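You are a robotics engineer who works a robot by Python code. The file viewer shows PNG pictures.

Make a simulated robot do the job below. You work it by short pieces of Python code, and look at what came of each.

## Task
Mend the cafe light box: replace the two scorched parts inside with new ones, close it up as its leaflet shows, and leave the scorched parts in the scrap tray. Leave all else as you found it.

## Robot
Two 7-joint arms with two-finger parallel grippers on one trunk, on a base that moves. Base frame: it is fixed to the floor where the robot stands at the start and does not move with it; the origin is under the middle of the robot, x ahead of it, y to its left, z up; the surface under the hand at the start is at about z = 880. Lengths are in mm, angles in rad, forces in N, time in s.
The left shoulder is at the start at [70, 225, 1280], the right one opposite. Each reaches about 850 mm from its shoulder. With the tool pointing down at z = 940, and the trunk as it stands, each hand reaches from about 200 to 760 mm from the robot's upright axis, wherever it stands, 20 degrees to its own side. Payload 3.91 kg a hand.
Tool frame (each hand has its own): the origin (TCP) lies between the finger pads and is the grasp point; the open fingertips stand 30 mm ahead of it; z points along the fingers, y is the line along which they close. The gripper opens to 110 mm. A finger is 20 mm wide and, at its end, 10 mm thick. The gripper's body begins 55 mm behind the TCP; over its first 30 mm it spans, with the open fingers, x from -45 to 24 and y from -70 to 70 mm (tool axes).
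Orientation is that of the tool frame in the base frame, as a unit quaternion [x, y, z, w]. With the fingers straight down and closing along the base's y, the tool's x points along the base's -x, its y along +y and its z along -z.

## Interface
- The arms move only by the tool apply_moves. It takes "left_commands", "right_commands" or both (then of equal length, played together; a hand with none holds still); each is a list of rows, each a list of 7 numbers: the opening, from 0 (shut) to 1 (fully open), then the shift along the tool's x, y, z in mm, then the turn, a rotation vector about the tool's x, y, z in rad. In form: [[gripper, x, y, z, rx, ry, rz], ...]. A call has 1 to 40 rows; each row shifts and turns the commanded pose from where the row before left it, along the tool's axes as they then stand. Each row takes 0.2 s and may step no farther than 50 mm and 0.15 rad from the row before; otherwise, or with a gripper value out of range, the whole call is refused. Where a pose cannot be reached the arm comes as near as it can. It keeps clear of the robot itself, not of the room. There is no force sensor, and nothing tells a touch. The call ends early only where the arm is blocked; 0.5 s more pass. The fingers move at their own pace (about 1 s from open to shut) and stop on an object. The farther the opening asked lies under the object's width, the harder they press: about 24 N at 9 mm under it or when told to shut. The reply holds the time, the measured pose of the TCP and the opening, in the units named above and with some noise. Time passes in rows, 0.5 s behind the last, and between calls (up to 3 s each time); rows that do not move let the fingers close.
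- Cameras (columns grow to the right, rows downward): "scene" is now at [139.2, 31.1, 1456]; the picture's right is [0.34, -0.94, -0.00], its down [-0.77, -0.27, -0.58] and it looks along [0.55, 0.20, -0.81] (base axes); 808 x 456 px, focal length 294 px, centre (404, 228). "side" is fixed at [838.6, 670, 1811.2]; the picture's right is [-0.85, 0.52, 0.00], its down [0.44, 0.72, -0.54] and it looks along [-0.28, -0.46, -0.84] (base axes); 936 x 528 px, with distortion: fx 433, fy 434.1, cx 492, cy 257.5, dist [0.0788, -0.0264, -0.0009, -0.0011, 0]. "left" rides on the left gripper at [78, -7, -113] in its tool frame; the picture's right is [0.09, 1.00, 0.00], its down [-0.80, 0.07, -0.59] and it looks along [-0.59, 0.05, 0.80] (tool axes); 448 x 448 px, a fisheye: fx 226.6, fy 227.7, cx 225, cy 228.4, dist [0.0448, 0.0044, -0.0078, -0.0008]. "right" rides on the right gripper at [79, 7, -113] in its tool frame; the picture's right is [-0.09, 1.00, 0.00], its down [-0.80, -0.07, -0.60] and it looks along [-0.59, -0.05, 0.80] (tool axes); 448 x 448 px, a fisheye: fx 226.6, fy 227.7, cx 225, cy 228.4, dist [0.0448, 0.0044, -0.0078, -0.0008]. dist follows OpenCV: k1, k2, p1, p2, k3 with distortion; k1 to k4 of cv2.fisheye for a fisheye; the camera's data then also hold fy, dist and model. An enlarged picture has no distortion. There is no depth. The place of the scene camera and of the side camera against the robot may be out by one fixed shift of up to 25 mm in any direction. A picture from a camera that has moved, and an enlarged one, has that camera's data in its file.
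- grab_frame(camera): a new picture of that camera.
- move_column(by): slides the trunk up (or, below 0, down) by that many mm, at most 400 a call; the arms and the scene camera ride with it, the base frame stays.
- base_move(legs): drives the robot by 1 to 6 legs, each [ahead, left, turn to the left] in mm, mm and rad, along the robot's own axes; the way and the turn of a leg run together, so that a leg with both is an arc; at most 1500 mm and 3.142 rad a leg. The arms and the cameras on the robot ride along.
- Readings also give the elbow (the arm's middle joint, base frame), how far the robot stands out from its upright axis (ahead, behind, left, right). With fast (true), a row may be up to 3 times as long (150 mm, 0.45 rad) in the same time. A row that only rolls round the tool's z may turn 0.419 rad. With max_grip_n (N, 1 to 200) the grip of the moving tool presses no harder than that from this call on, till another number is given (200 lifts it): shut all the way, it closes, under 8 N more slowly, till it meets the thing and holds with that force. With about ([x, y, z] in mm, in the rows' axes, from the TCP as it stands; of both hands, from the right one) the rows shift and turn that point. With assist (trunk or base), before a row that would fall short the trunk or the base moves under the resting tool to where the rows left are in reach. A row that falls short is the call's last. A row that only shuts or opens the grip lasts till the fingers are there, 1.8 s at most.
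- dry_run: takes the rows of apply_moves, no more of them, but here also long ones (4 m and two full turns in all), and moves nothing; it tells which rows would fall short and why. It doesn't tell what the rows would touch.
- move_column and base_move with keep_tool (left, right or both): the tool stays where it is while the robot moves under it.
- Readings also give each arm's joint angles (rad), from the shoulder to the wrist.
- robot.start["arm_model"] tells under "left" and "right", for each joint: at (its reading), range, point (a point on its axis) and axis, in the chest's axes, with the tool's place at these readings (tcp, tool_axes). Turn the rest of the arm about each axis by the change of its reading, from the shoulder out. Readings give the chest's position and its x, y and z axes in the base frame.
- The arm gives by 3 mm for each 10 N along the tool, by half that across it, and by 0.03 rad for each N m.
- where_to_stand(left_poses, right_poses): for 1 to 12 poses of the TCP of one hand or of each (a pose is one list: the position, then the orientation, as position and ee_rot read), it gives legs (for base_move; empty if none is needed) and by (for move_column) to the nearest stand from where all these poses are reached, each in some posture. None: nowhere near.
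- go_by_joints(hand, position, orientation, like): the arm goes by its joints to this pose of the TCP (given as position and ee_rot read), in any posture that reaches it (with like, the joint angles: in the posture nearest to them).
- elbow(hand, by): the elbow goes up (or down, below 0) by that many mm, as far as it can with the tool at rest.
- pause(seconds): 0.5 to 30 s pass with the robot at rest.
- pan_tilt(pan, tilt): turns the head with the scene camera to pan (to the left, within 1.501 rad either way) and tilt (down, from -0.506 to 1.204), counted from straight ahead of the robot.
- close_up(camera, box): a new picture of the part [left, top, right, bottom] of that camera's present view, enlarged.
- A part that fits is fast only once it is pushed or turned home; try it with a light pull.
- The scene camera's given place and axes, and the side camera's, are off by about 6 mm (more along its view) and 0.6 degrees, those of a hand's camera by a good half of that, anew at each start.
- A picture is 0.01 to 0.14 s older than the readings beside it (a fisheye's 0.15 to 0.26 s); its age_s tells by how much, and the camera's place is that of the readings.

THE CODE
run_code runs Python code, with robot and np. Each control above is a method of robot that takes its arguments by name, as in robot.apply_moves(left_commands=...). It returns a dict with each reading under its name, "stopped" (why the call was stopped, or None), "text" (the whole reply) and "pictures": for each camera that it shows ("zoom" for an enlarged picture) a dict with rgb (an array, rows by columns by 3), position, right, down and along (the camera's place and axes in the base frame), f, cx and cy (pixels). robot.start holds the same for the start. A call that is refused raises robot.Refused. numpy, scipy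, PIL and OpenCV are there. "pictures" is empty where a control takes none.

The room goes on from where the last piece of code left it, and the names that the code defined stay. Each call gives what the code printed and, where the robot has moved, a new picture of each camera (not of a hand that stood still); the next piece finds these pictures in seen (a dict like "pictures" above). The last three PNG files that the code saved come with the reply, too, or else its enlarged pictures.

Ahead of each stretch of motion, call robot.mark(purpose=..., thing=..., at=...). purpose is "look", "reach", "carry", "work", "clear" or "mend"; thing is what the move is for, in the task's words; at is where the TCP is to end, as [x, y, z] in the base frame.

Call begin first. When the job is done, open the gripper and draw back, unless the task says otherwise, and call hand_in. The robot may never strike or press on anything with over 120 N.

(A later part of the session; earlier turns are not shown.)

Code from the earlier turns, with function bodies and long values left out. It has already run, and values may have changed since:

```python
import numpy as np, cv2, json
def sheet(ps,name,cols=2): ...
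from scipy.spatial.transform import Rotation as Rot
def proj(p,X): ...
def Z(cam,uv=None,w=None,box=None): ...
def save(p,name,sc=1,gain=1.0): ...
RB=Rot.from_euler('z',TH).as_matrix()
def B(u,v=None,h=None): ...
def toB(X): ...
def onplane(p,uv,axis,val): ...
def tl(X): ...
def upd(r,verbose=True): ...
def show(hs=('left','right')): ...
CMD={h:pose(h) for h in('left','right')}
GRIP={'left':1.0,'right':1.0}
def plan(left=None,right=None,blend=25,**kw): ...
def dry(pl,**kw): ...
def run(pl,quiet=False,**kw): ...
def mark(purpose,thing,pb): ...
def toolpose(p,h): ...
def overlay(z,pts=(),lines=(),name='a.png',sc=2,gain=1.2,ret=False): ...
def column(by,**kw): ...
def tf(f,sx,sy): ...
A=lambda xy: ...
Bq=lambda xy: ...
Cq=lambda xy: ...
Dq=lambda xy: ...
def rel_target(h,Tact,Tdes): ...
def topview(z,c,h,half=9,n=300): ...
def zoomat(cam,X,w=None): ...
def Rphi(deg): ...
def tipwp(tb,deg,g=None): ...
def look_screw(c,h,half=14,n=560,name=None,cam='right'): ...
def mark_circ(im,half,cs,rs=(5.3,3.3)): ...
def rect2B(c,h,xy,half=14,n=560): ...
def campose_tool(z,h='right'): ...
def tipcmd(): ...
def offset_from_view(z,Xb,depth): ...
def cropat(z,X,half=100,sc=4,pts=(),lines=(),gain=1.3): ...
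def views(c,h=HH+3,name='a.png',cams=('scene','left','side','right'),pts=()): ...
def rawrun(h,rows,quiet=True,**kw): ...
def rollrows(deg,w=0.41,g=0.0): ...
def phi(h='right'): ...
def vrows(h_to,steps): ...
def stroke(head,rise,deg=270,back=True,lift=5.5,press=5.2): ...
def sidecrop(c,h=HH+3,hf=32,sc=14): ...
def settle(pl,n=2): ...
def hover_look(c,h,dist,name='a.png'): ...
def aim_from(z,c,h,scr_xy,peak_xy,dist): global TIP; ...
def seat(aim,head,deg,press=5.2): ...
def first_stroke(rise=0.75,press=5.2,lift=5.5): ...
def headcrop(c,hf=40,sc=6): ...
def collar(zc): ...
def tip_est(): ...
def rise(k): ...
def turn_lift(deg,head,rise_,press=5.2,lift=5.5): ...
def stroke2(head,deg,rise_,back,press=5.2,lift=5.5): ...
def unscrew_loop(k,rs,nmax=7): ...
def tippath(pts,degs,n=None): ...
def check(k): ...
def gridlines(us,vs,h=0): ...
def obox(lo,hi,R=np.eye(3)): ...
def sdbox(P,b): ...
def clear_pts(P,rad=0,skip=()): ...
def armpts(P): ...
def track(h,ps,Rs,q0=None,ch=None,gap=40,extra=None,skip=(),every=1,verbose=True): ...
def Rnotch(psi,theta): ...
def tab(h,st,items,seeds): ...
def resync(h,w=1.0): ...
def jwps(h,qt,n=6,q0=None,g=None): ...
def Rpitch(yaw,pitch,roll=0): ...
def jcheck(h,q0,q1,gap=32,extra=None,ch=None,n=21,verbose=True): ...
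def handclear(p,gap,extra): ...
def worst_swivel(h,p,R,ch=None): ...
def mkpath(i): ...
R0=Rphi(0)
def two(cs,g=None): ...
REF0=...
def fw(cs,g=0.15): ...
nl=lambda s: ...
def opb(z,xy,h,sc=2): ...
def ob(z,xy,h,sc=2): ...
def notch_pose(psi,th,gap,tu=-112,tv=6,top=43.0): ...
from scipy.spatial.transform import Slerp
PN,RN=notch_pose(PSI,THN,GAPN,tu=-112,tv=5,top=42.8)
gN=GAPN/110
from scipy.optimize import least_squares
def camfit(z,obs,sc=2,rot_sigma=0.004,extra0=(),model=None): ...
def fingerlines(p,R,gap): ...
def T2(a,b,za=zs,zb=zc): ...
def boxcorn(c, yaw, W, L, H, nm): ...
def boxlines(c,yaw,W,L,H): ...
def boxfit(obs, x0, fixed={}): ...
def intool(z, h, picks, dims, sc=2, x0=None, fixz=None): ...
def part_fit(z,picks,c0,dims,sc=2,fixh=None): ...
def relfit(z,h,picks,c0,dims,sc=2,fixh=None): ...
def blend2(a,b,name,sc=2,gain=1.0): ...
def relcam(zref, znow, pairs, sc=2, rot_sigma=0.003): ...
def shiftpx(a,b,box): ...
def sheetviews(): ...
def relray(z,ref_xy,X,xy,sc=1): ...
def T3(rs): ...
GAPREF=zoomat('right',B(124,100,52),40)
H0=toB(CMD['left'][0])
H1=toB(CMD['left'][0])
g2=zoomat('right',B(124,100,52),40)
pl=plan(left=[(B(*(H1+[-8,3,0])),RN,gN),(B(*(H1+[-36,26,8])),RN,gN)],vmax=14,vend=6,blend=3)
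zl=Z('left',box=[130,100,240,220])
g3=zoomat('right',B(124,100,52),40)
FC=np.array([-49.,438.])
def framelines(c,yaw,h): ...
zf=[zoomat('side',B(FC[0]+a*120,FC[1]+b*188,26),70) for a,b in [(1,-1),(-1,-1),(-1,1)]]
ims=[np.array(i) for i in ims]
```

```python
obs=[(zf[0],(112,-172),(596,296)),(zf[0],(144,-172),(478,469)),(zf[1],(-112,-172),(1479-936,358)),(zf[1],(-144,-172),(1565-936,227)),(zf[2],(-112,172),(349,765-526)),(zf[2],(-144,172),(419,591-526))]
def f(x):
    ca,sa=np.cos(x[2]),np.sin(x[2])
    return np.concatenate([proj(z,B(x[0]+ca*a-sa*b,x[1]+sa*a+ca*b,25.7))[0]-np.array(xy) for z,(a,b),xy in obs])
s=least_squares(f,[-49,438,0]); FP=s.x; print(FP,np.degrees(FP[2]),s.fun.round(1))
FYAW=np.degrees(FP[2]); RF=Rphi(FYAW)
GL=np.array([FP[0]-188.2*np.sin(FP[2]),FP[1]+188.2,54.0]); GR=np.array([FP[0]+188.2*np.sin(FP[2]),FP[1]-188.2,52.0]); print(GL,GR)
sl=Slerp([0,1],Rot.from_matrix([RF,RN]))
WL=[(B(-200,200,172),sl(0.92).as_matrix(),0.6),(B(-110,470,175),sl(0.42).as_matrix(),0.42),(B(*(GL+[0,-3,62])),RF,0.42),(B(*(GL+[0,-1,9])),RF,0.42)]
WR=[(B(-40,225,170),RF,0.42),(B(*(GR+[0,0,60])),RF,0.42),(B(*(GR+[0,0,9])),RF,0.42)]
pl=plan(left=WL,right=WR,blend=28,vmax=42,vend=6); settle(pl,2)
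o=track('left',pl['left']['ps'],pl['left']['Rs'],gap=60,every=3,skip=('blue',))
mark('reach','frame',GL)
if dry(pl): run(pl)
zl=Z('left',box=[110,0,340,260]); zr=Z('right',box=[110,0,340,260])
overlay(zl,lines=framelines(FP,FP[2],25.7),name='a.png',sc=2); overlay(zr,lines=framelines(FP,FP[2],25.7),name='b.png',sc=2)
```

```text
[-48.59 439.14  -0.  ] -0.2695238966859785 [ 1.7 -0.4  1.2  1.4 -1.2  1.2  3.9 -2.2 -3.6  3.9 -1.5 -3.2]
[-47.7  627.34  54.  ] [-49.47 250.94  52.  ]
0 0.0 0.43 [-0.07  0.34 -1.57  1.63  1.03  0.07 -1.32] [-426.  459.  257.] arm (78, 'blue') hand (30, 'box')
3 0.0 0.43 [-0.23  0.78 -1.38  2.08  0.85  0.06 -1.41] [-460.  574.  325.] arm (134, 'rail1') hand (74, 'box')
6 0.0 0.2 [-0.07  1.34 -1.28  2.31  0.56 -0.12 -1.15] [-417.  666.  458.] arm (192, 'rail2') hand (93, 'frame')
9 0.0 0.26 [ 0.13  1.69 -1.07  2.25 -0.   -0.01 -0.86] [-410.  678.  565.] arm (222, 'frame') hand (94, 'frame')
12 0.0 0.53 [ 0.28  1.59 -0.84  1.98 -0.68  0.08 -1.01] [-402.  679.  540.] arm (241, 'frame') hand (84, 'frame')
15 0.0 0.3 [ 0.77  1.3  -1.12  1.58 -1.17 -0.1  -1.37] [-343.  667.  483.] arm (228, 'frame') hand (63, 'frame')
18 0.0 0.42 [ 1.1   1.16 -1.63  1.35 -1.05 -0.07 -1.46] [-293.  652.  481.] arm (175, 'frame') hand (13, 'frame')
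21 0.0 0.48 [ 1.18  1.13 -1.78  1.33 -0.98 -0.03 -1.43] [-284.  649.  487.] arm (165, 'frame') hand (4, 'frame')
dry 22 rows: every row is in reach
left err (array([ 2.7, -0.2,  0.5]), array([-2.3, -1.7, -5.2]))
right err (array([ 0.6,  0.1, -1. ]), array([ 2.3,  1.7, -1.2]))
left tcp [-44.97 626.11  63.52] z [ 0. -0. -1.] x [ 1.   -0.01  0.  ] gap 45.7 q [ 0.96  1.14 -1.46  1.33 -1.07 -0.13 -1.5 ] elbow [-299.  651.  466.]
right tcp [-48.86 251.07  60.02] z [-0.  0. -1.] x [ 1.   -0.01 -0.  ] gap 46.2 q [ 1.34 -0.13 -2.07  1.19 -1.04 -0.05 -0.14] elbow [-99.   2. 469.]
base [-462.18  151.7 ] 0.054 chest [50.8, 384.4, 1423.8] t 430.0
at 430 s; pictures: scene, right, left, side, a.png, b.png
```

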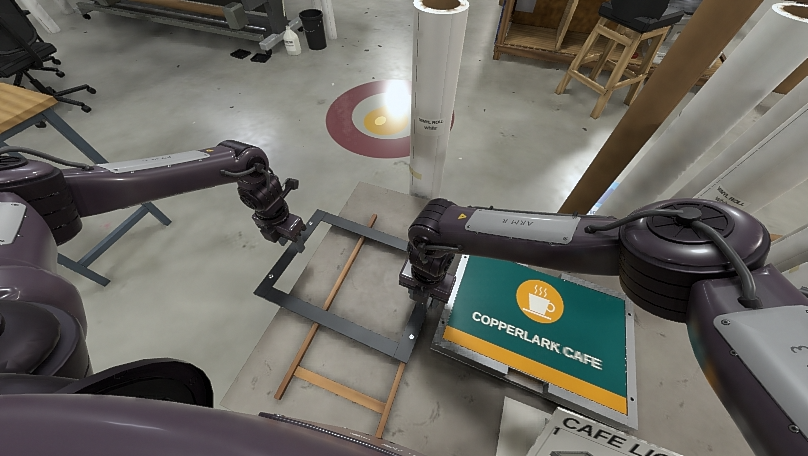

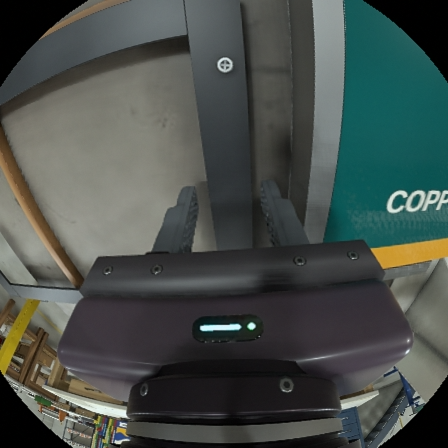

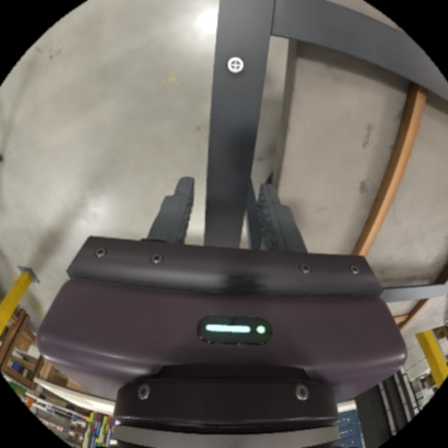

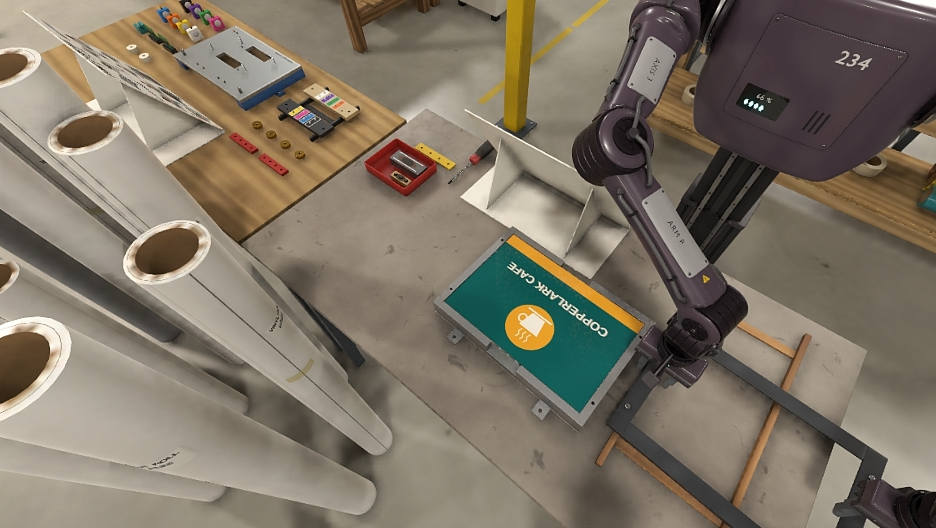

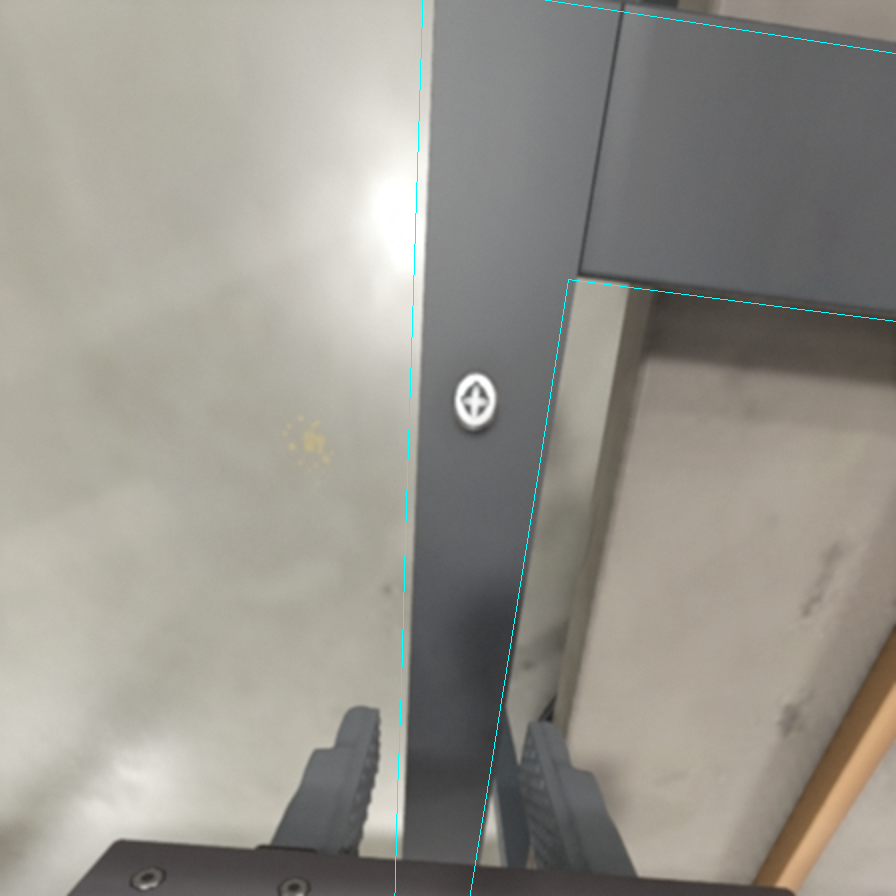

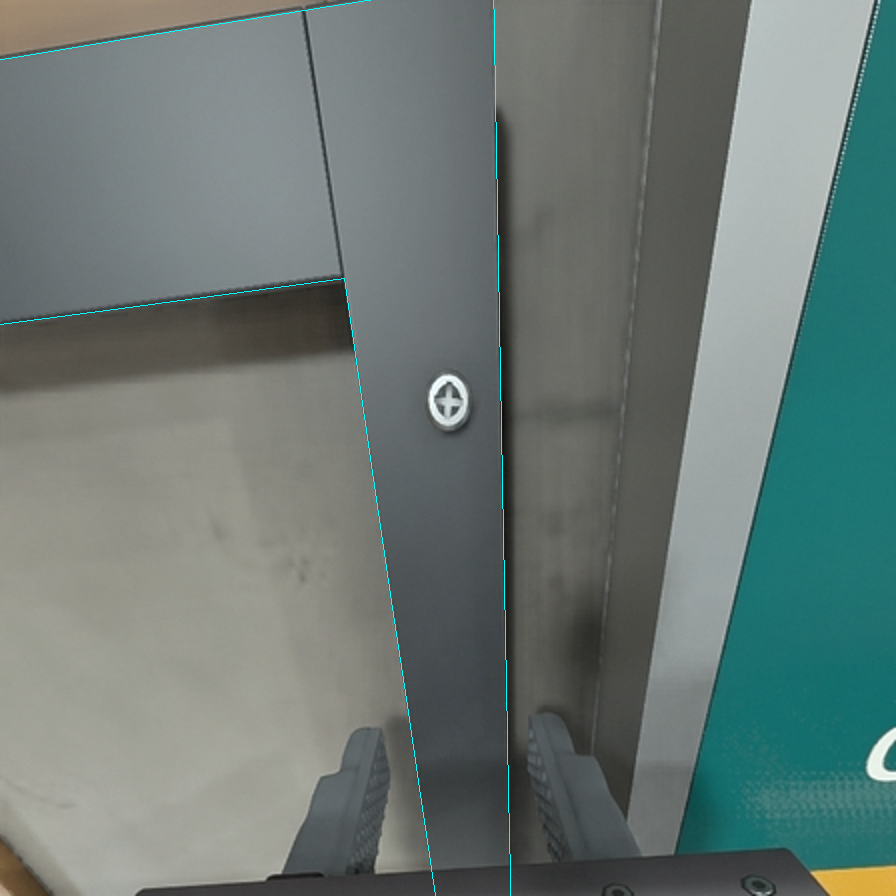

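```python
import cv2
from scipy.ndimage import map_coordinates
def edgefit(z,segs,x0,win=9,iters=3,fix=(),draw=None):
    # segs: list of ((u,v,dh),(u,v,dh)) in the object's own frame; x=(cu,cv,h,yaw)
    im=cv2.GaussianBlur(z['rgb'].astype(np.float32),(0,0),0.9)
    def P(x,a):
        ca,sa=np.cos(x[3]),np.sin(x[3]); return B(x[0]+ca*a[0]-sa*a[1],x[1]+sa*a[0]+ca*a[1],x[2]+a[2])
    x=np.array(x0,float); H,Wd=im.shape[:2]
    for it in range(iters):
        obs=[]
        for a,b in segs:
            a=np.array(a,float); b=np.array(b,float)
            for t in np.linspace(0,1,14):
                m=a+t*(b-a); p=proj(z,P(x,m))[0]; d=proj(z,P(x,m+(b-a)*0.01))[0]-p; d/=np.linalg.norm(d); n=np.array([-d[1],d[0]])
                if not(win+2<p[0]<Wd-win-2 and win+2<p[1]<H-win-2): continue
                s=np.arange(-win,win+0.01,0.25); q=p[None]+s[:,None]*n
                pr=np.stack([map_coordinates(im[...,c],[q[:,1]-0.5,q[:,0]-0.5],order=1) for c in range(3)],1)
                g=np.linalg.norm(pr[4:]-pr[:-4],axis=1); k=g.argmax()
                if g[k]<4: continue
                obs.append((m,q[k+2],n))
        idx=[i for i in range(4) if i not in fix]
        def f(y):
            xx=x.copy(); xx[idx]=y; return np.array([np.dot(proj(z,P(xx,m))[0]-q,n) for m,q,n in obs])
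        s=least_squares(f,x[idx],loss='soft_l1',f_scale=0.5); x[idx]=s.x; win=max(3,win//2)
    return x,round(float(np.sqrt(np.mean(s.fun**2))),2),len(obs)
def barsegs(s):
    return [((-10,s*204.4,0),(135,s*204.4,0)),((-10,s*172,0),(105,s*172,0)),((112,s*168,0),(112,s*120,0)),((144,s*165,0),(144,s*130,0))]
def camR_(z): return np.array([z['right'],z['down'],z['along']]).T
def frame_in_tool(z,h,x0,znow):
    s=1 if h=='left' else -1
    x,e,n=edgefit(z,barsegs(s),x0)
    ca,sa=np.cos(x[3]),np.sin(x[3]); m=B(x[0]-sa*s*188.2,x[1]+ca*s*188.2,x[2]); ax=RB@np.array([ca,sa,0])
    p,R=toolpose(robot.grab_frame(camera=h)['pictures'][h],h)
    mc=camR_(z).T@(m-z['position']); ac=camR_(z).T@ax
    mt=R.T@(camR_(znow)@mc+znow['position']-p); at=R.T@camR_(znow)@ac
    print(h,'fit',x.round(2),e,n,'| bar middle in tool',mt.round(2),'yaw',np.degrees(np.arctan2(-at[1],at[0])).round(2))
    return mt
FT={}
for h,z in (('left',zl),('right',zr)):
    FT[h,'ref']=frame_in_tool(REF0[h],h,(0,0,55.7,0),z); FT[h,'now']=frame_in_tool(z,h,(FP[0],FP[1],25.7,FP[2]),z)
```

```text
left fit [ 2.19 -0.51 53.93  0.  ] 0.52 40 | bar middle in tool [-0.2   0.33 28.43] yaw 0.26
left fit [-46.24 436.69  24.17  -0.  ] 0.7 54 | bar middle in tool [-2.94  1.1  38.11] yaw 0.52
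right fit [-1.87  1.17 55.81 -0.  ] 0.63 41 | bar middle in tool [-2.93  0.18 29.04] yaw 0.14
right fit [-47.9  439.22  24.99  -0.  ] 0.6 56 | bar middle in tool [-0.62  1.13 35.86] yaw 0.07
at 430 s; pictures: none, as the robot has not moved
```

```python
GLc=toB(CMD['left'][0])+[-2.9,-0.8,-9.9]; GRc=toB(CMD['right'][0])+[-0.6,-0.95,-7.0]; print(GLc,GRc,np.linalg.norm(GLc-GRc))
pl=plan(left=[(B(*GLc),RF,0.42)],right=[(B(*GRc),RF,0.42)],vmax=5,vend=3); run(pl)
r=robot.apply_moves(left_commands=[[0.15,0,0,0,0,0,0]],right_commands=[[0.15,0,0,0,0,0,0]]); upd(r); GRIP['left']=GRIP['right']=0.15
show()
zl=Z('left',box=[110,0,340,260]); zr=Z('right',box=[110,0,340,260])
for h,z in (('left',zl),('right',zr)): FT[h,'grip']=frame_in_tool(z,h,(FP[0]+(2 if h=='left' else 0),FP[1]-(2 if h=='left' else 0),25,FP[2]),z)
sheet([REF0['left'],zl,REF0['right'],zr],'a.png')
```

```text
[-50.6  625.54  53.1 ] [-50.07 249.99  54.  ] 375.551451541428
left err (array([ 2. , -2.2,  1. ]), array([-2.3, -1.7, -5.2]))
right err (array([ 0.7, -1.9, -1.2]), array([ 2.3,  1.7, -1.2]))
left tcp [-48.56 623.36  54.12] z [ 0. -0. -1.] x [ 1.   -0.01  0.  ] gap 45.7 q [ 0.95  1.14 -1.47  1.32 -1.04 -0.13 -1.5 ] elbow [-301.  650.  466.]
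right tcp [-49.38 248.09  52.82] z [-0.  0. -1.] x [ 1.   -0.01 -0.  ] gap 46.2 q [ 1.32 -0.13 -2.08  1.18 -1.03 -0.06 -0.14] elbow [-99.   3. 466.]
base [-462.18  151.7 ] 0.054 chest [50.8, 384.4, 1423.8] t 431.1
left tcp [-48.72 625.51  52.62] z [-0. -0. -1.] x [ 1.   -0.01 -0.  ] gap 32.0 q [ 0.95  1.13 -1.47  1.32 -1.05 -0.13 -1.5 ] elbow [-299.  651.  460.]
right tcp [-49.25 248.16  53.02] z [-0.  0. -1.] x [ 1.   -0.01 -0.  ] gap 31.9 q [ 1.32 -0.13 -2.08  1.18 -1.04 -0.05 -0.14] elbow [-99.   3. 466.]
base [-462.15  151.79] 0.054 chest [51.7, 385.2, 1425.0] t 432.1
left fit [-46.89 436.59  23.39  -0.  ] 0.72 41 | bar middle in tool [ 0.28  0.45 28.79] yaw 0.35
right fit [-47.55 438.18  25.08  -0.01] 0.53 42 | bar middle in tool [-0.17  0.09 28.11] yaw 0.09
at 432 s; pictures: scene, right, left, side, a.png
```

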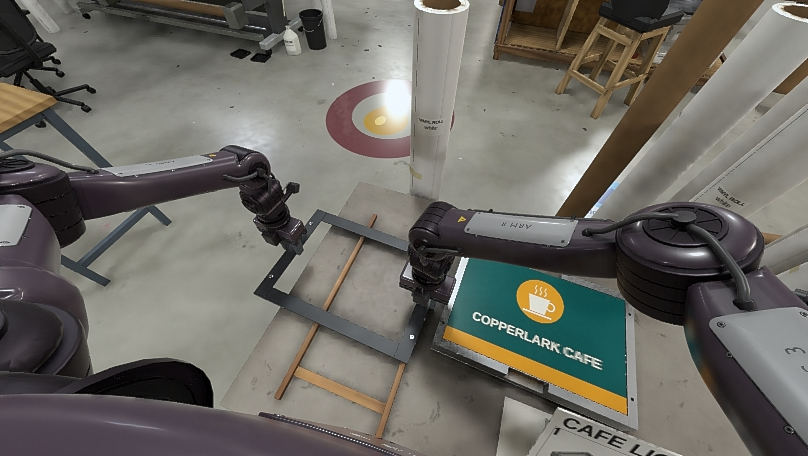

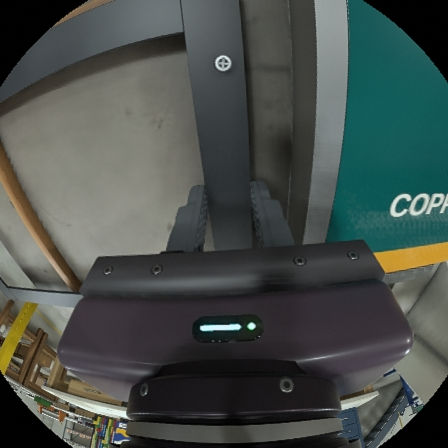

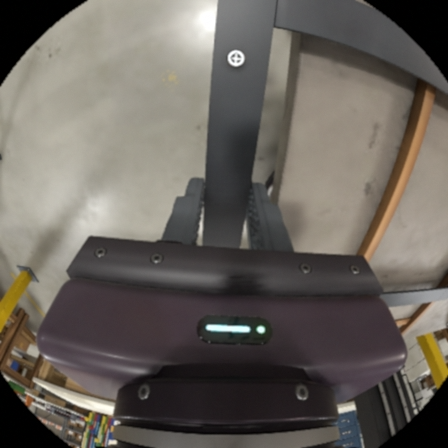

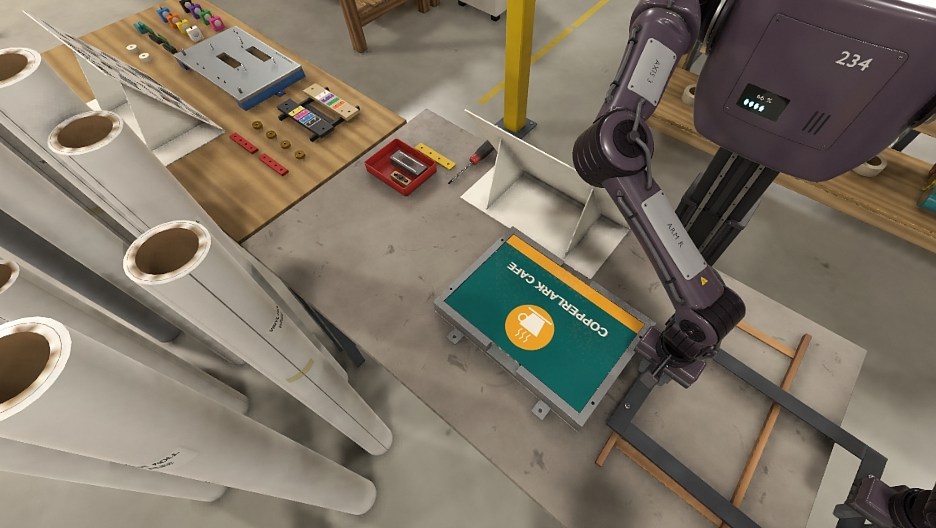

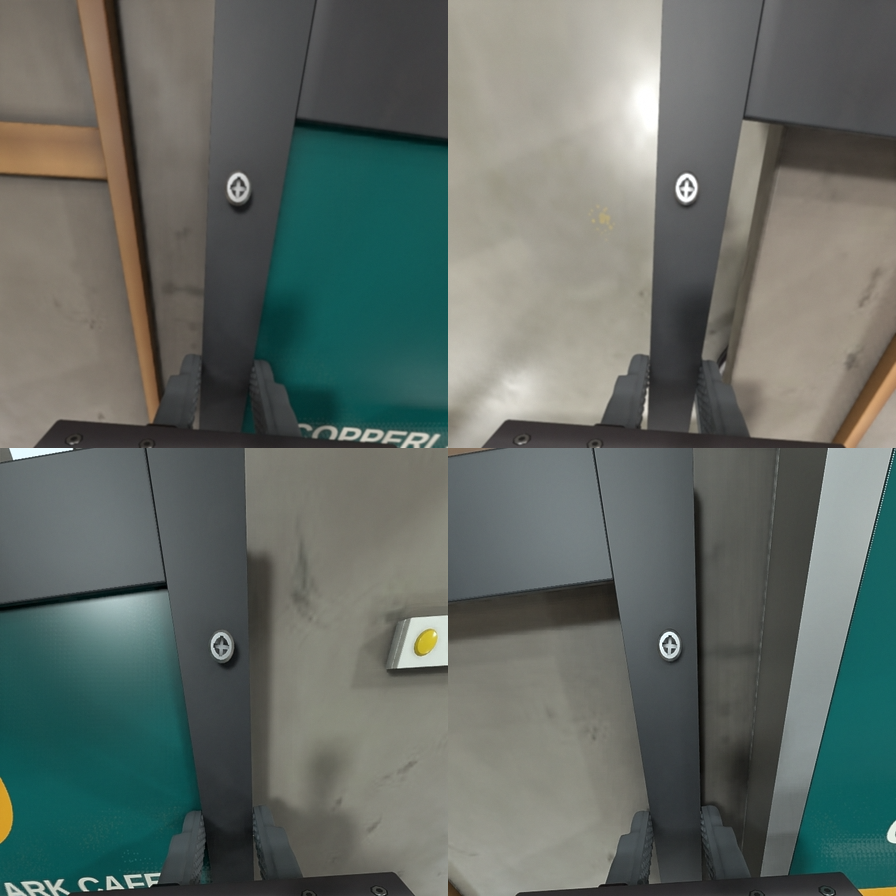

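```python
mark('carry','frame',(0,188.2,84))
pl=plan(left=[(B(*(GLc+[0,0.8,14])),RF,0.15)],right=[(B(*(GRc+[0,0,13])),RF,0.15)],vmax=5,vend=4); run(pl)
zl2=Z('left',box=[110,0,340,260]); zr2=Z('right',box=[110,0,340,260])
a=shiftpx(zl,zl2,(275,100,315,135)); b=shiftpx(zr,zr2,(140,110,180,145)); print(a,b)
if np.abs(a[0]).max()<1.5 and np.abs(b[0]).max()<1.5:
    OL=np.array([0,188.3,84.0]); OR=np.array([-0.3,-188.2,84.0])
    cs=[(-50,438,36),(-10,100,42),(0,0,38),(0,0,16)]
    pl=plan(left=[(B(*(OL+c)),R0,0.15) for c in cs],right=[(B(*(OR+c)),R0,0.15) for c in cs],blend=18,vmax=26,vend=4); settle(pl,2)
    print([toB(p).round(0) for p in pl['right']['ps'][:5]],[toB(p).round(0) for p in pl['right']['ps'][-7:]])
    print(np.round([np.linalg.norm(a-b) for a,b in zip(pl['left']['ps'],pl['right']['ps'])],1))
    if dry(pl): run(pl)
    zs=Z('side',box=[410,210,660,440]); overlay(zs,lines=framelines((0,0),0,71.7),name='a.png',sc=2)
```

```text
left err (array([ 2.9, -0.5, -0.7]), array([ 4.3,  1.4, -5.2]))
right err (array([ 0.5, -0.5, -2.6]), array([ 2.6,  3.6, -1.2]))
left tcp [-47.68 625.81  66.42] z [-0.  0. -1.] x [ 1.   -0.01 -0.  ] gap 32.0 q [ 0.96  1.16 -1.46  1.35 -1.08 -0.14 -1.49] elbow [-301.  653.  469.]
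right tcp [-49.56 249.51  64.42] z [-0.  0. -1.] x [ 1.   -0.01 -0.  ] gap 31.9 q [ 1.35 -0.12 -2.06  1.22 -1.05 -0.06 -0.13] elbow [-95.  -1. 469.]
base [-462.18  151.7 ] 0.054 chest [51.8, 385.1, 1425.0] t 433.1
(array([-0.02, -0.01]), 0.99) (array([ 0.04, -0.02]), 0.99)
[array([-50., 250.,  91.]), array([-50., 245., 115.]), array([-47., 221., 121.]), array([-44., 196., 121.]), array([-41., 171., 121.])] [array([  -6., -132.,  124.]), array([  -3., -157.,  123.]), array([  -1., -180.,  120.]), array([  -0., -188.,  108.]), array([  -0., -188.,  100.]), array([  -0., -188.,  100.]), array([  -0., -188.,  100.])]
[376.4 376.4 376.4 376.4 376.4 376.4 376.4 376.4 376.4 376.4 376.4 376.4 376.4 376.4 376.5 376.5 376.5 376.5 376.5 376.5 376.5 376.5 376.5]
dry 23 rows: every row is in reach
left err (array([ 0.8, -2.3,  0.3]), array([-4.3, -1.4, -3.9]))
right err (array([ 0.6, -2.4, -1.9]), array([-2. ,  0.3,  2.3]))
left tcp [  0.78 185.96 100.32] z [ 0. -0. -1.] x [ 1. -0.  0.] gap 32.0 q [ 1.32  0.19 -1.8   1.35 -1.23 -0.19 -0.48] elbow [-116.  433.  462.]
right tcp [   0.29 -190.57   98.12] z [-0. -0. -1.] x [ 1.  0. -0.] gap 31.9 q [ 1.55  1.06 -2.15  1.62 -0.98 -0.04 -0.97] elbow [-206. -314.  524.]
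base [-462.18  151.7 ] 0.054 chest [53.4, 378.5, 1417.5] t 438.1
at 438 s; pictures: scene, right, left, side, a.png
```

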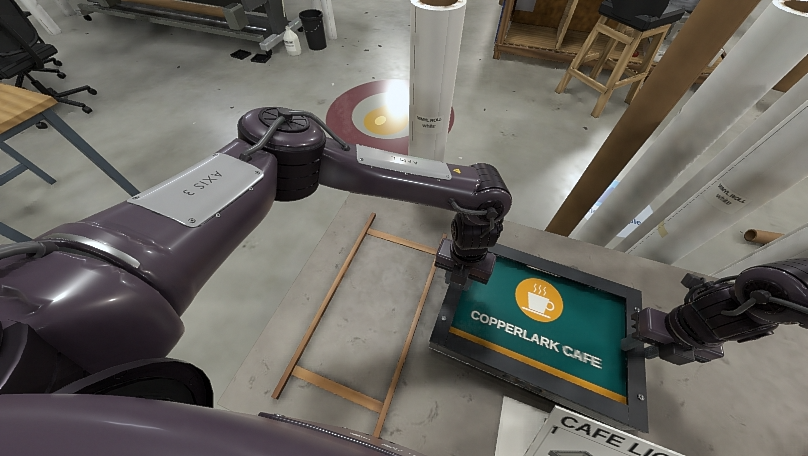

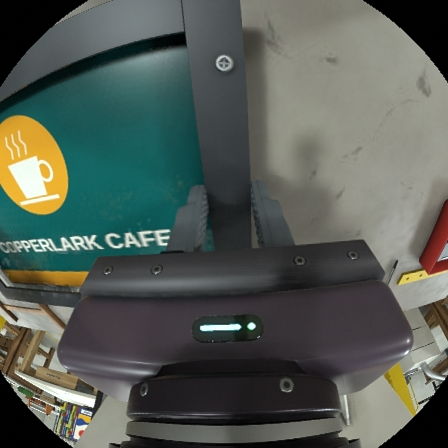

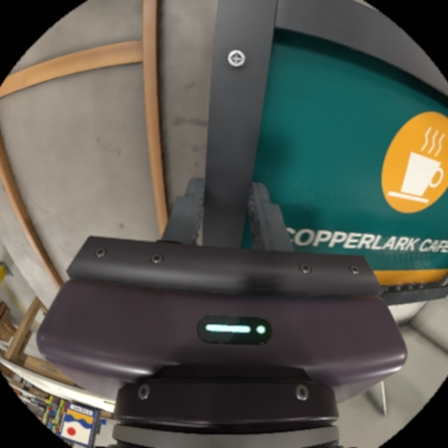

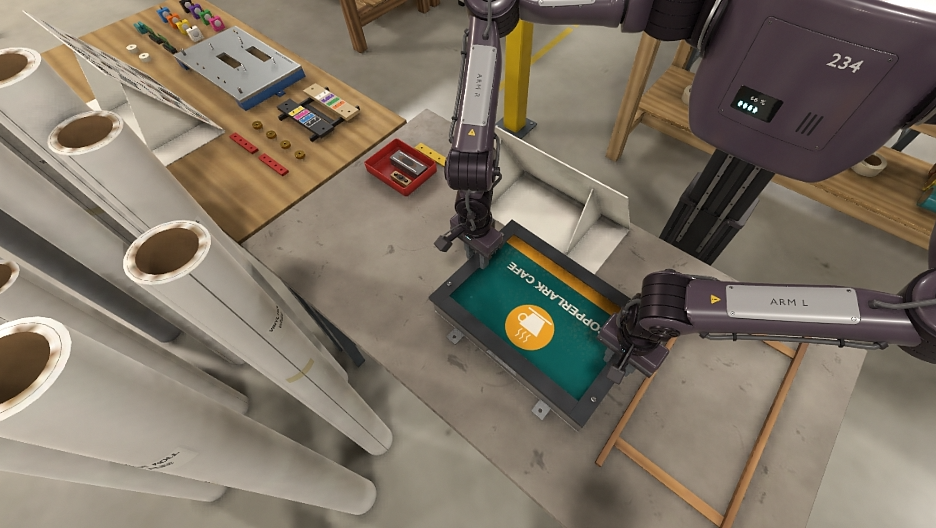

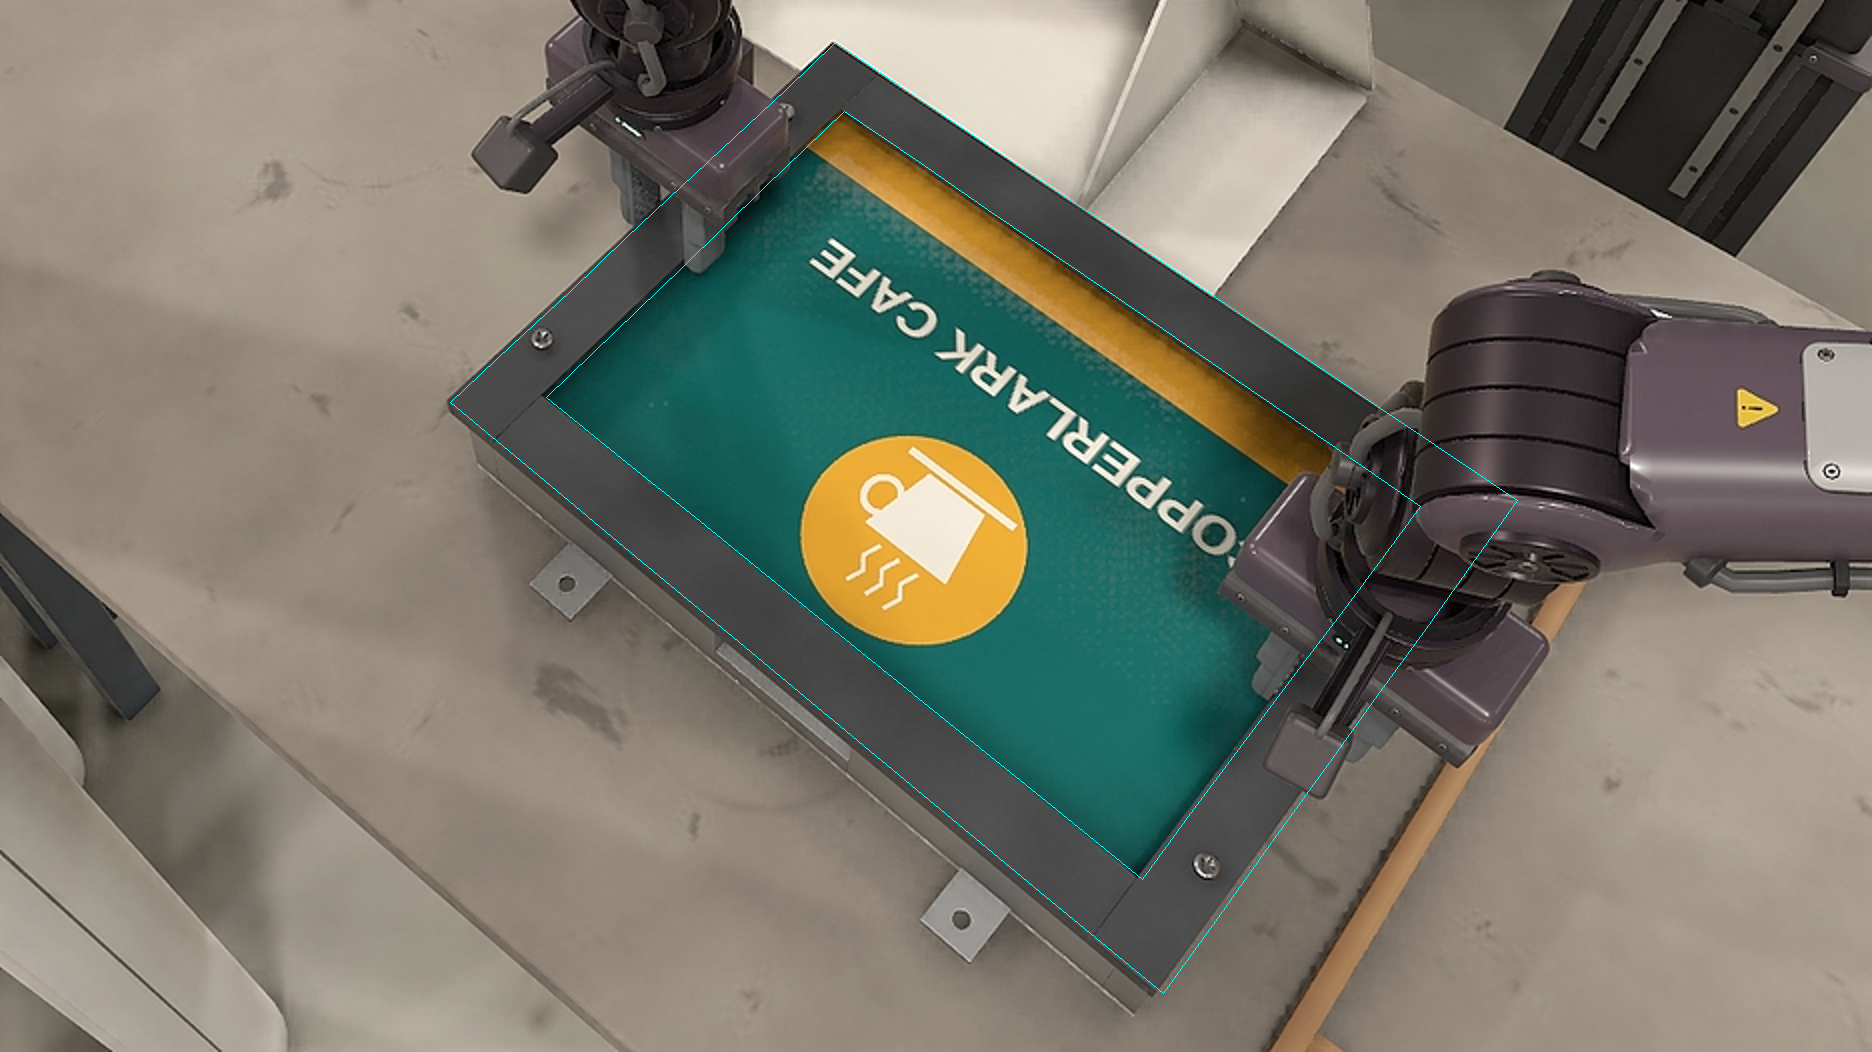

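```python
def edgeobs(z,segs,x,win=5,n=14,thr=4):
    im=cv2.GaussianBlur(z['rgb'].astype(np.float32),(0,0),0.8); H,Wd=im.shape[:2]; obs=[]
    for a,b in segs:
        a=np.array(a,float); b=np.array(b,float)
        for t in np.linspace(0,1,n):
            m=a+t*(b-a); p=proj(z,P6(x,m))[0]; d=proj(z,P6(x,m+(b-a)*0.01))[0]-p; d/=np.linalg.norm(d); nn=np.array([-d[1],d[0]])
            if not(win+2<p[0]<Wd-win-2 and win+2<p[1]<H-win-2): continue
            s=np.arange(-win,win+0.01,0.1); q=p[None]+s[:,None]*nn
            pr=np.stack([map_coordinates(im[...,c],[q[:,1]-0.5,q[:,0]-0.5],order=1) for c in range(3)],1)
            g=np.linalg.norm(pr[10:]-pr[:-10],axis=1); k=g.argmax()
            if g[k]<thr: continue
            obs.append((m,q[k+5],nn))
    return obs
def P6(x,a): return B(*(np.array(x[:3])+Rot.from_rotvec(x[3:6]).apply(a)))
SEG=[((-144,-170,0),(-144,-20,0)),((-144,20,0),(-144,90,0)),((112,-160,0),(112,-60,0)),((112,60,0),(112,160,0)),((70,-204.4,0),(135,-204.4,0)),((75,204.4,0),(135,204.4,0)),((65,172,0),(105,172,0)),((50,-172,0),(105,-172,0))]
def segres(z,x,segs=SEG):
    out=[]
    for sg in segs:
        ob=edgeobs(z,[sg],x); r=[]
        for m,q,nn in ob:
            X=onplane(z,q,2,x[2]); ax=0 if sg[0][0]==sg[1][0] else 1
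            r.append(X[ax]-toB(P6(x,m))[ax])
        out.append((round(float(np.median(r)),2),round(float(np.std(r)),2)))
    return out
r0=segres(REF0['side'],[0,0,55.7,0,0,0]); r1=segres(zs,[0,0,71.7,0,0,0])
cam=toB(zs['position']); A=[];b=[]
for sg,a0,a1 in zip(SEG,r0,r1):
    m=(np.array(sg[0])+np.array(sg[1]))/2; ax=0 if sg[0][0]==sg[1][0] else 1
    slope=(m[ax]-cam[ax])/(cam[2]-71.7)
    print(m,ax,a0,a1,round(a1[0]-a0[0],2),'slope',round(slope,2))
    # unknown du,dv,dh,yaw(mm per 200),roll(mm per 200)
    A.append([ax==0,ax==1,slope,(-m[1] if ax==0 else m[0])/200,slope*m[1]/200]); b.append(a1[0]-a0[0])
A=np.array(A,float); b=np.array(b); x=np.linalg.lstsq(np.vstack([A,[0,0,0,0,0.1]]),np.r_[b,0],rcond=None)[0]; print('du,dv,dh,yaw,roll',x.round(2),(A@x-b).round(2))
```

```text
[-144.  -95.    0.] 0 (-0.55, 0.17) (0.79, 0.16) 1.34 slope -0.63
[-144.   55.    0.] 0 (-0.23, 0.11) (0.58, 0.13) 0.81 slope -0.63
[ 112. -110.    0.] 0 (0.24, 0.12) (0.79, 0.16) 0.55 slope -0.33
[112. 110.   0.] 0 (0.37, 0.09) (0.88, 0.11) 0.51 slope -0.33
[ 102.5 -204.4    0. ] 1 (0.65, 0.09) (-1.88, 0.1) -2.53 slope -0.47
[105.  204.4   0. ] 1 (0.93, 0.1) (-1.91, 0.09) -2.84 slope 0.01
[ 85. 172.   0.] 1 (1.29, 0.11) (-1.52, 0.09) -2.81 slope -0.03
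[  77.5 -172.     0. ] 1 (0.0, 0.09) (-2.34, 0.09) -2.34 slope -0.43
du,dv,dh,yaw,roll [ 0.19 -3.03 -1.25  0.32 -0.16] [-0.26  0.11  0.2  -0.05  0.17 -0.04 -0.05 -0.09]
at 438 s; pictures: none, as the robot has not moved
```

```python
def framefit(h0,c=(0,0)):
    z=Z('side',box=[410,210,660,440]); r1=segres(z,[c[0],c[1],h0,0,0,0]); A=[];b=[]
    for sg,a0,a1 in zip(SEG,r0,r1):
        m=(np.array(sg[0])+np.array(sg[1]))/2; ax=0 if sg[0][0]==sg[1][0] else 1
        slope=(m[ax]-cam[ax])/(cam[2]-h0)
        A.append([ax==0,ax==1,slope,(-m[1] if ax==0 else m[0])/200,slope*m[1]/200]); b.append(a1[0]+c[ax]-a0[0])
    A=np.array(A,float); b=np.array(b); x=np.linalg.lstsq(np.vstack([A,[0,0,0,0,0.1]]),np.r_[b,0],rcond=None)[0]
    print('raw',b.round(2),'du,dv,h above seat,yaw,roll',(x+[0,0,h0-55.7,0,0]).round(2),'res',np.abs(A@x-b).max().round(2)); return z,x
def both(dl,dr=None,g=0.15,**kw):
    dr=dl if dr is None else dr
    return plan(left=[(B(*(toB(CMD['left'][0])+dl)),CMD['left'][1],g)],right=[(B(*(toB(CMD['right'][0])+dr)),CMD['right'][1],g)],**kw)
pl=both(np.array([0.2,2.4,-3.5]),np.array([0,2.4,-3.5]),vmax=2.5,vend=2); settle(pl,1); run(pl)
z,x=framefit(67.0)
```

```text
left err (array([-0.4, -1. ,  0. ]), array([-6.2, -1.1, -3.9]))
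right err (array([-0.1, -1.2, -1.2]), array([-2. ,  0.3,  0.3]))
left tcp [ -0.23 189.74  96.52] z [ 0.   -0.01 -1.  ] x [ 1. -0.  0.] gap 32.0 q [ 1.31  0.2  -1.81  1.35 -1.22 -0.19 -0.48] elbow [-117.  438.  457.]
right tcp [  -0.37 -187.01   95.32] z [-0. -0. -1.] x [ 1.  0. -0.] gap 31.9 q [ 1.54  1.05 -2.14  1.62 -0.97 -0.05 -0.96] elbow [-202. -313.  523.]
base [-462.18  151.7 ] 0.054 chest [53.2, 379.0, 1417.5] t 439.5
raw [-0.12 -0.23 -0.24 -0.19  0.8   1.23  1.19  1.05] du,dv,h above seat,yaw,roll [-0.14  1.09 11.4   0.2  -0.45] res 0.13
at 440 s; pictures: scene, right, left, side, 1180_zoom.png
```

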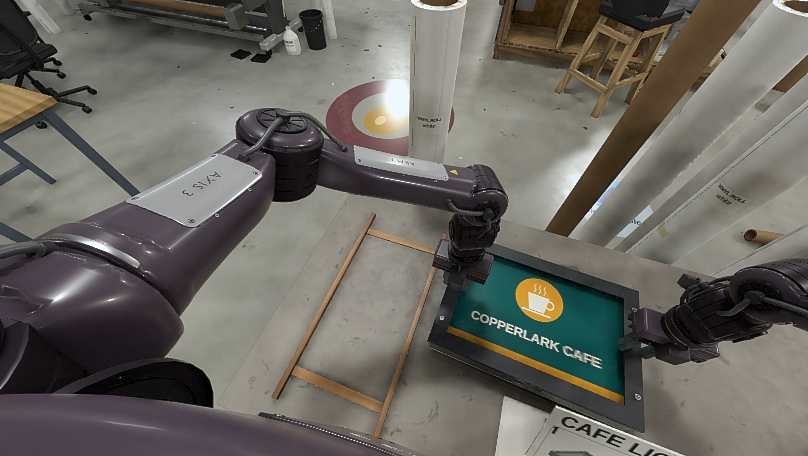

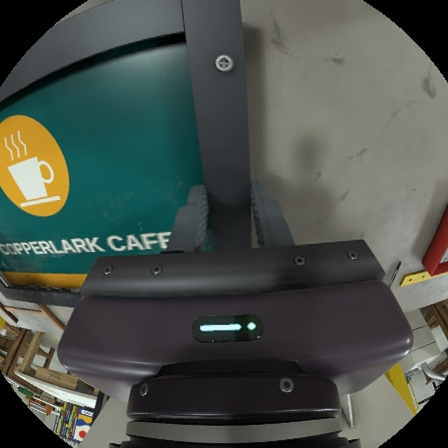

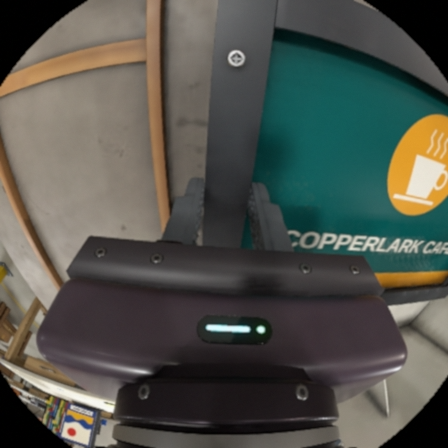

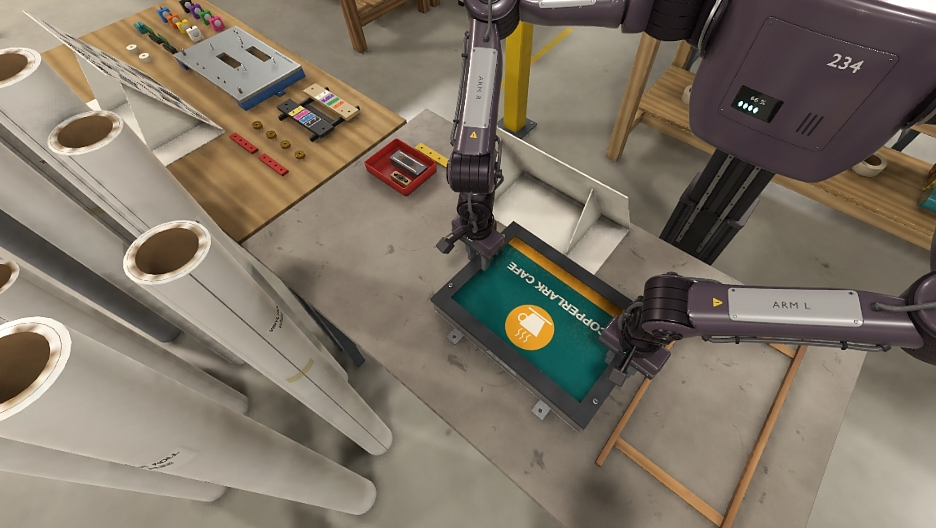

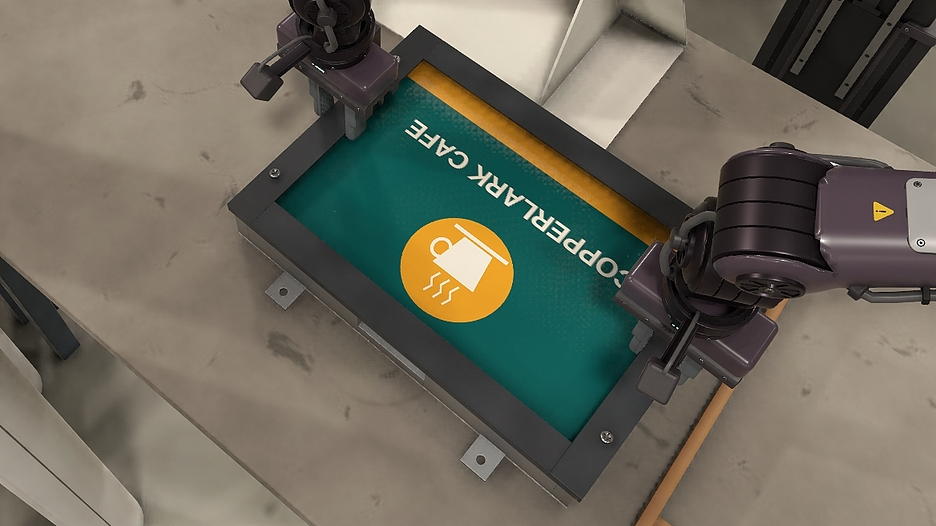

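```python
pl=both(np.array([0.4,-1.1,-0.5]),np.array([0.2,-1.1,-0.9]),vmax=2.5,vend=2); settle(pl,1); run(pl,quiet=True)
z,x=framefit(66.4)
```

```text
raw [ 0.67  0.23  0.25  0.34 -0.27 -0.09 -0.25 -0.05] du,dv,h above seat,yaw,roll [ 0.34 -0.24 10.66  0.08  0.14] res 0.22
at 440 s; pictures: scene, side, 1183_zoom.png
```

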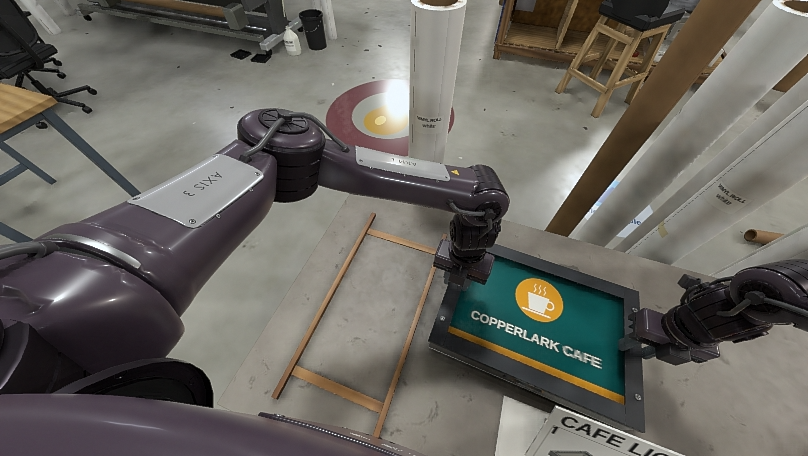

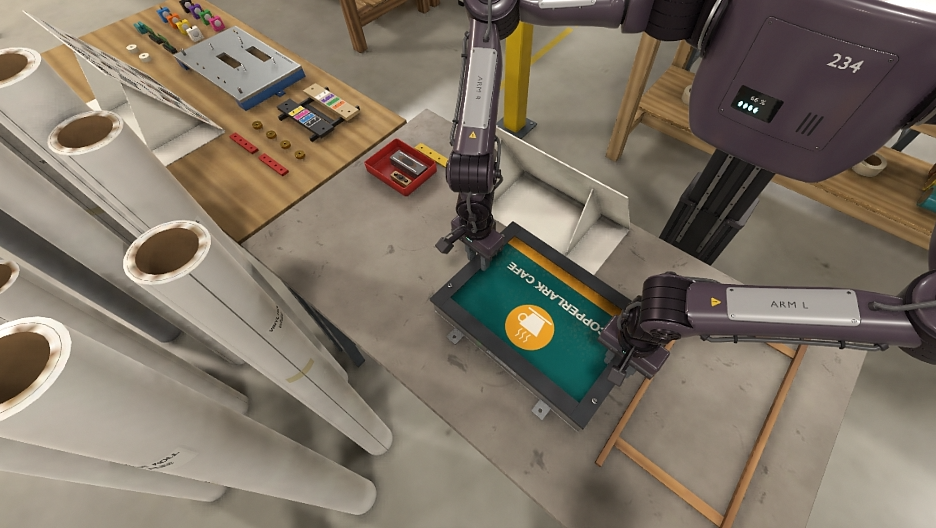

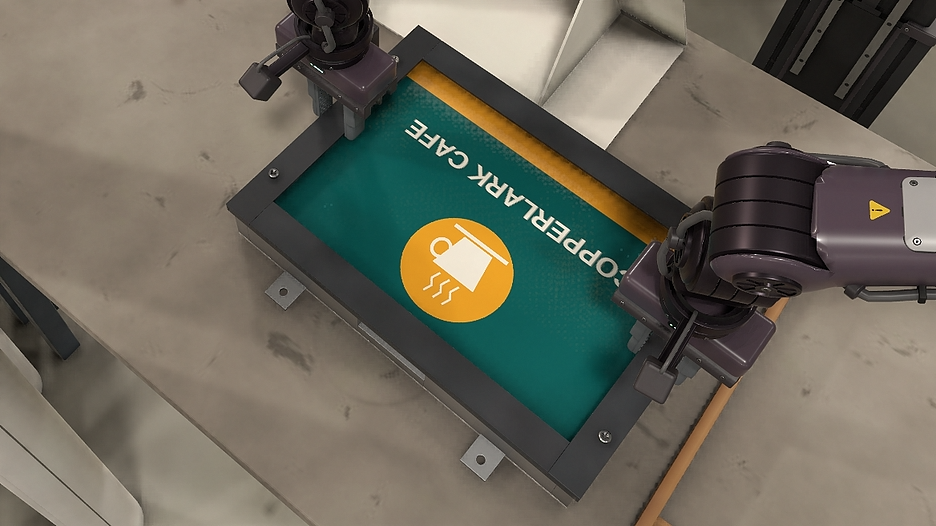

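```python
pl=both(np.array([0,0,-11.3]),vmax=2.5,vend=1.5); settle(pl,1); run(pl)
z,x=framefit(55.9)
zs4=[zoomat('side',B(a*90.3,b*192,62),36) for a,b in [(1,1),(1,-1),(-1,-1)]]+[zoomat('scene',B(-90.3,192,62),30)]
save(np.vstack([np.hstack([zs4[0]['rgb'],zs4[1]['rgb']]),np.hstack([zs4[2]['rgb'],cv2.resize(zs4[3]['rgb'],(936,526) if zs4[0]['rgb'].shape[0]==526 else (936,528))])]),'a.png',gain=1.3)
blend2(REF0['side'],z,'b.png',gain=1.3)
```

```text
left err (array([-0.7, -0.2,  7. ]), array([-2.6, -3.6, -5.9]))
right err (array([ 0.5, -0.4,  6.8]), array([-4.3, -1.4, -1.7]))
left tcp [ -0.13 189.39  91.72] z [ 0. -0. -1.] x [ 1.   -0.01  0.  ] gap 32.0 q [ 1.3   0.18 -1.81  1.31 -1.21 -0.18 -0.5 ] elbow [-122.  428.  458.]
right tcp [   0.36 -187.34   91.12] z [ 0. -0. -1.] x [ 1. -0.  0.] gap 31.9 q [ 1.52  1.04 -2.14  1.59 -0.96 -0.04 -0.96] elbow [-199. -307.  522.]
base [-462.27  151.73] 0.054 chest [48.5, 380.0, 1419.6] t 441.5
raw [-4.24 -4.11 -1.92 -1.62 -3.04  0.74  0.52 -2.56] du,dv,h above seat,yaw,roll [ 0.83  0.84  8.23 -0.31  0.14] res 0.08
at 442 s; pictures: scene, left, side, a.png, b.png
```

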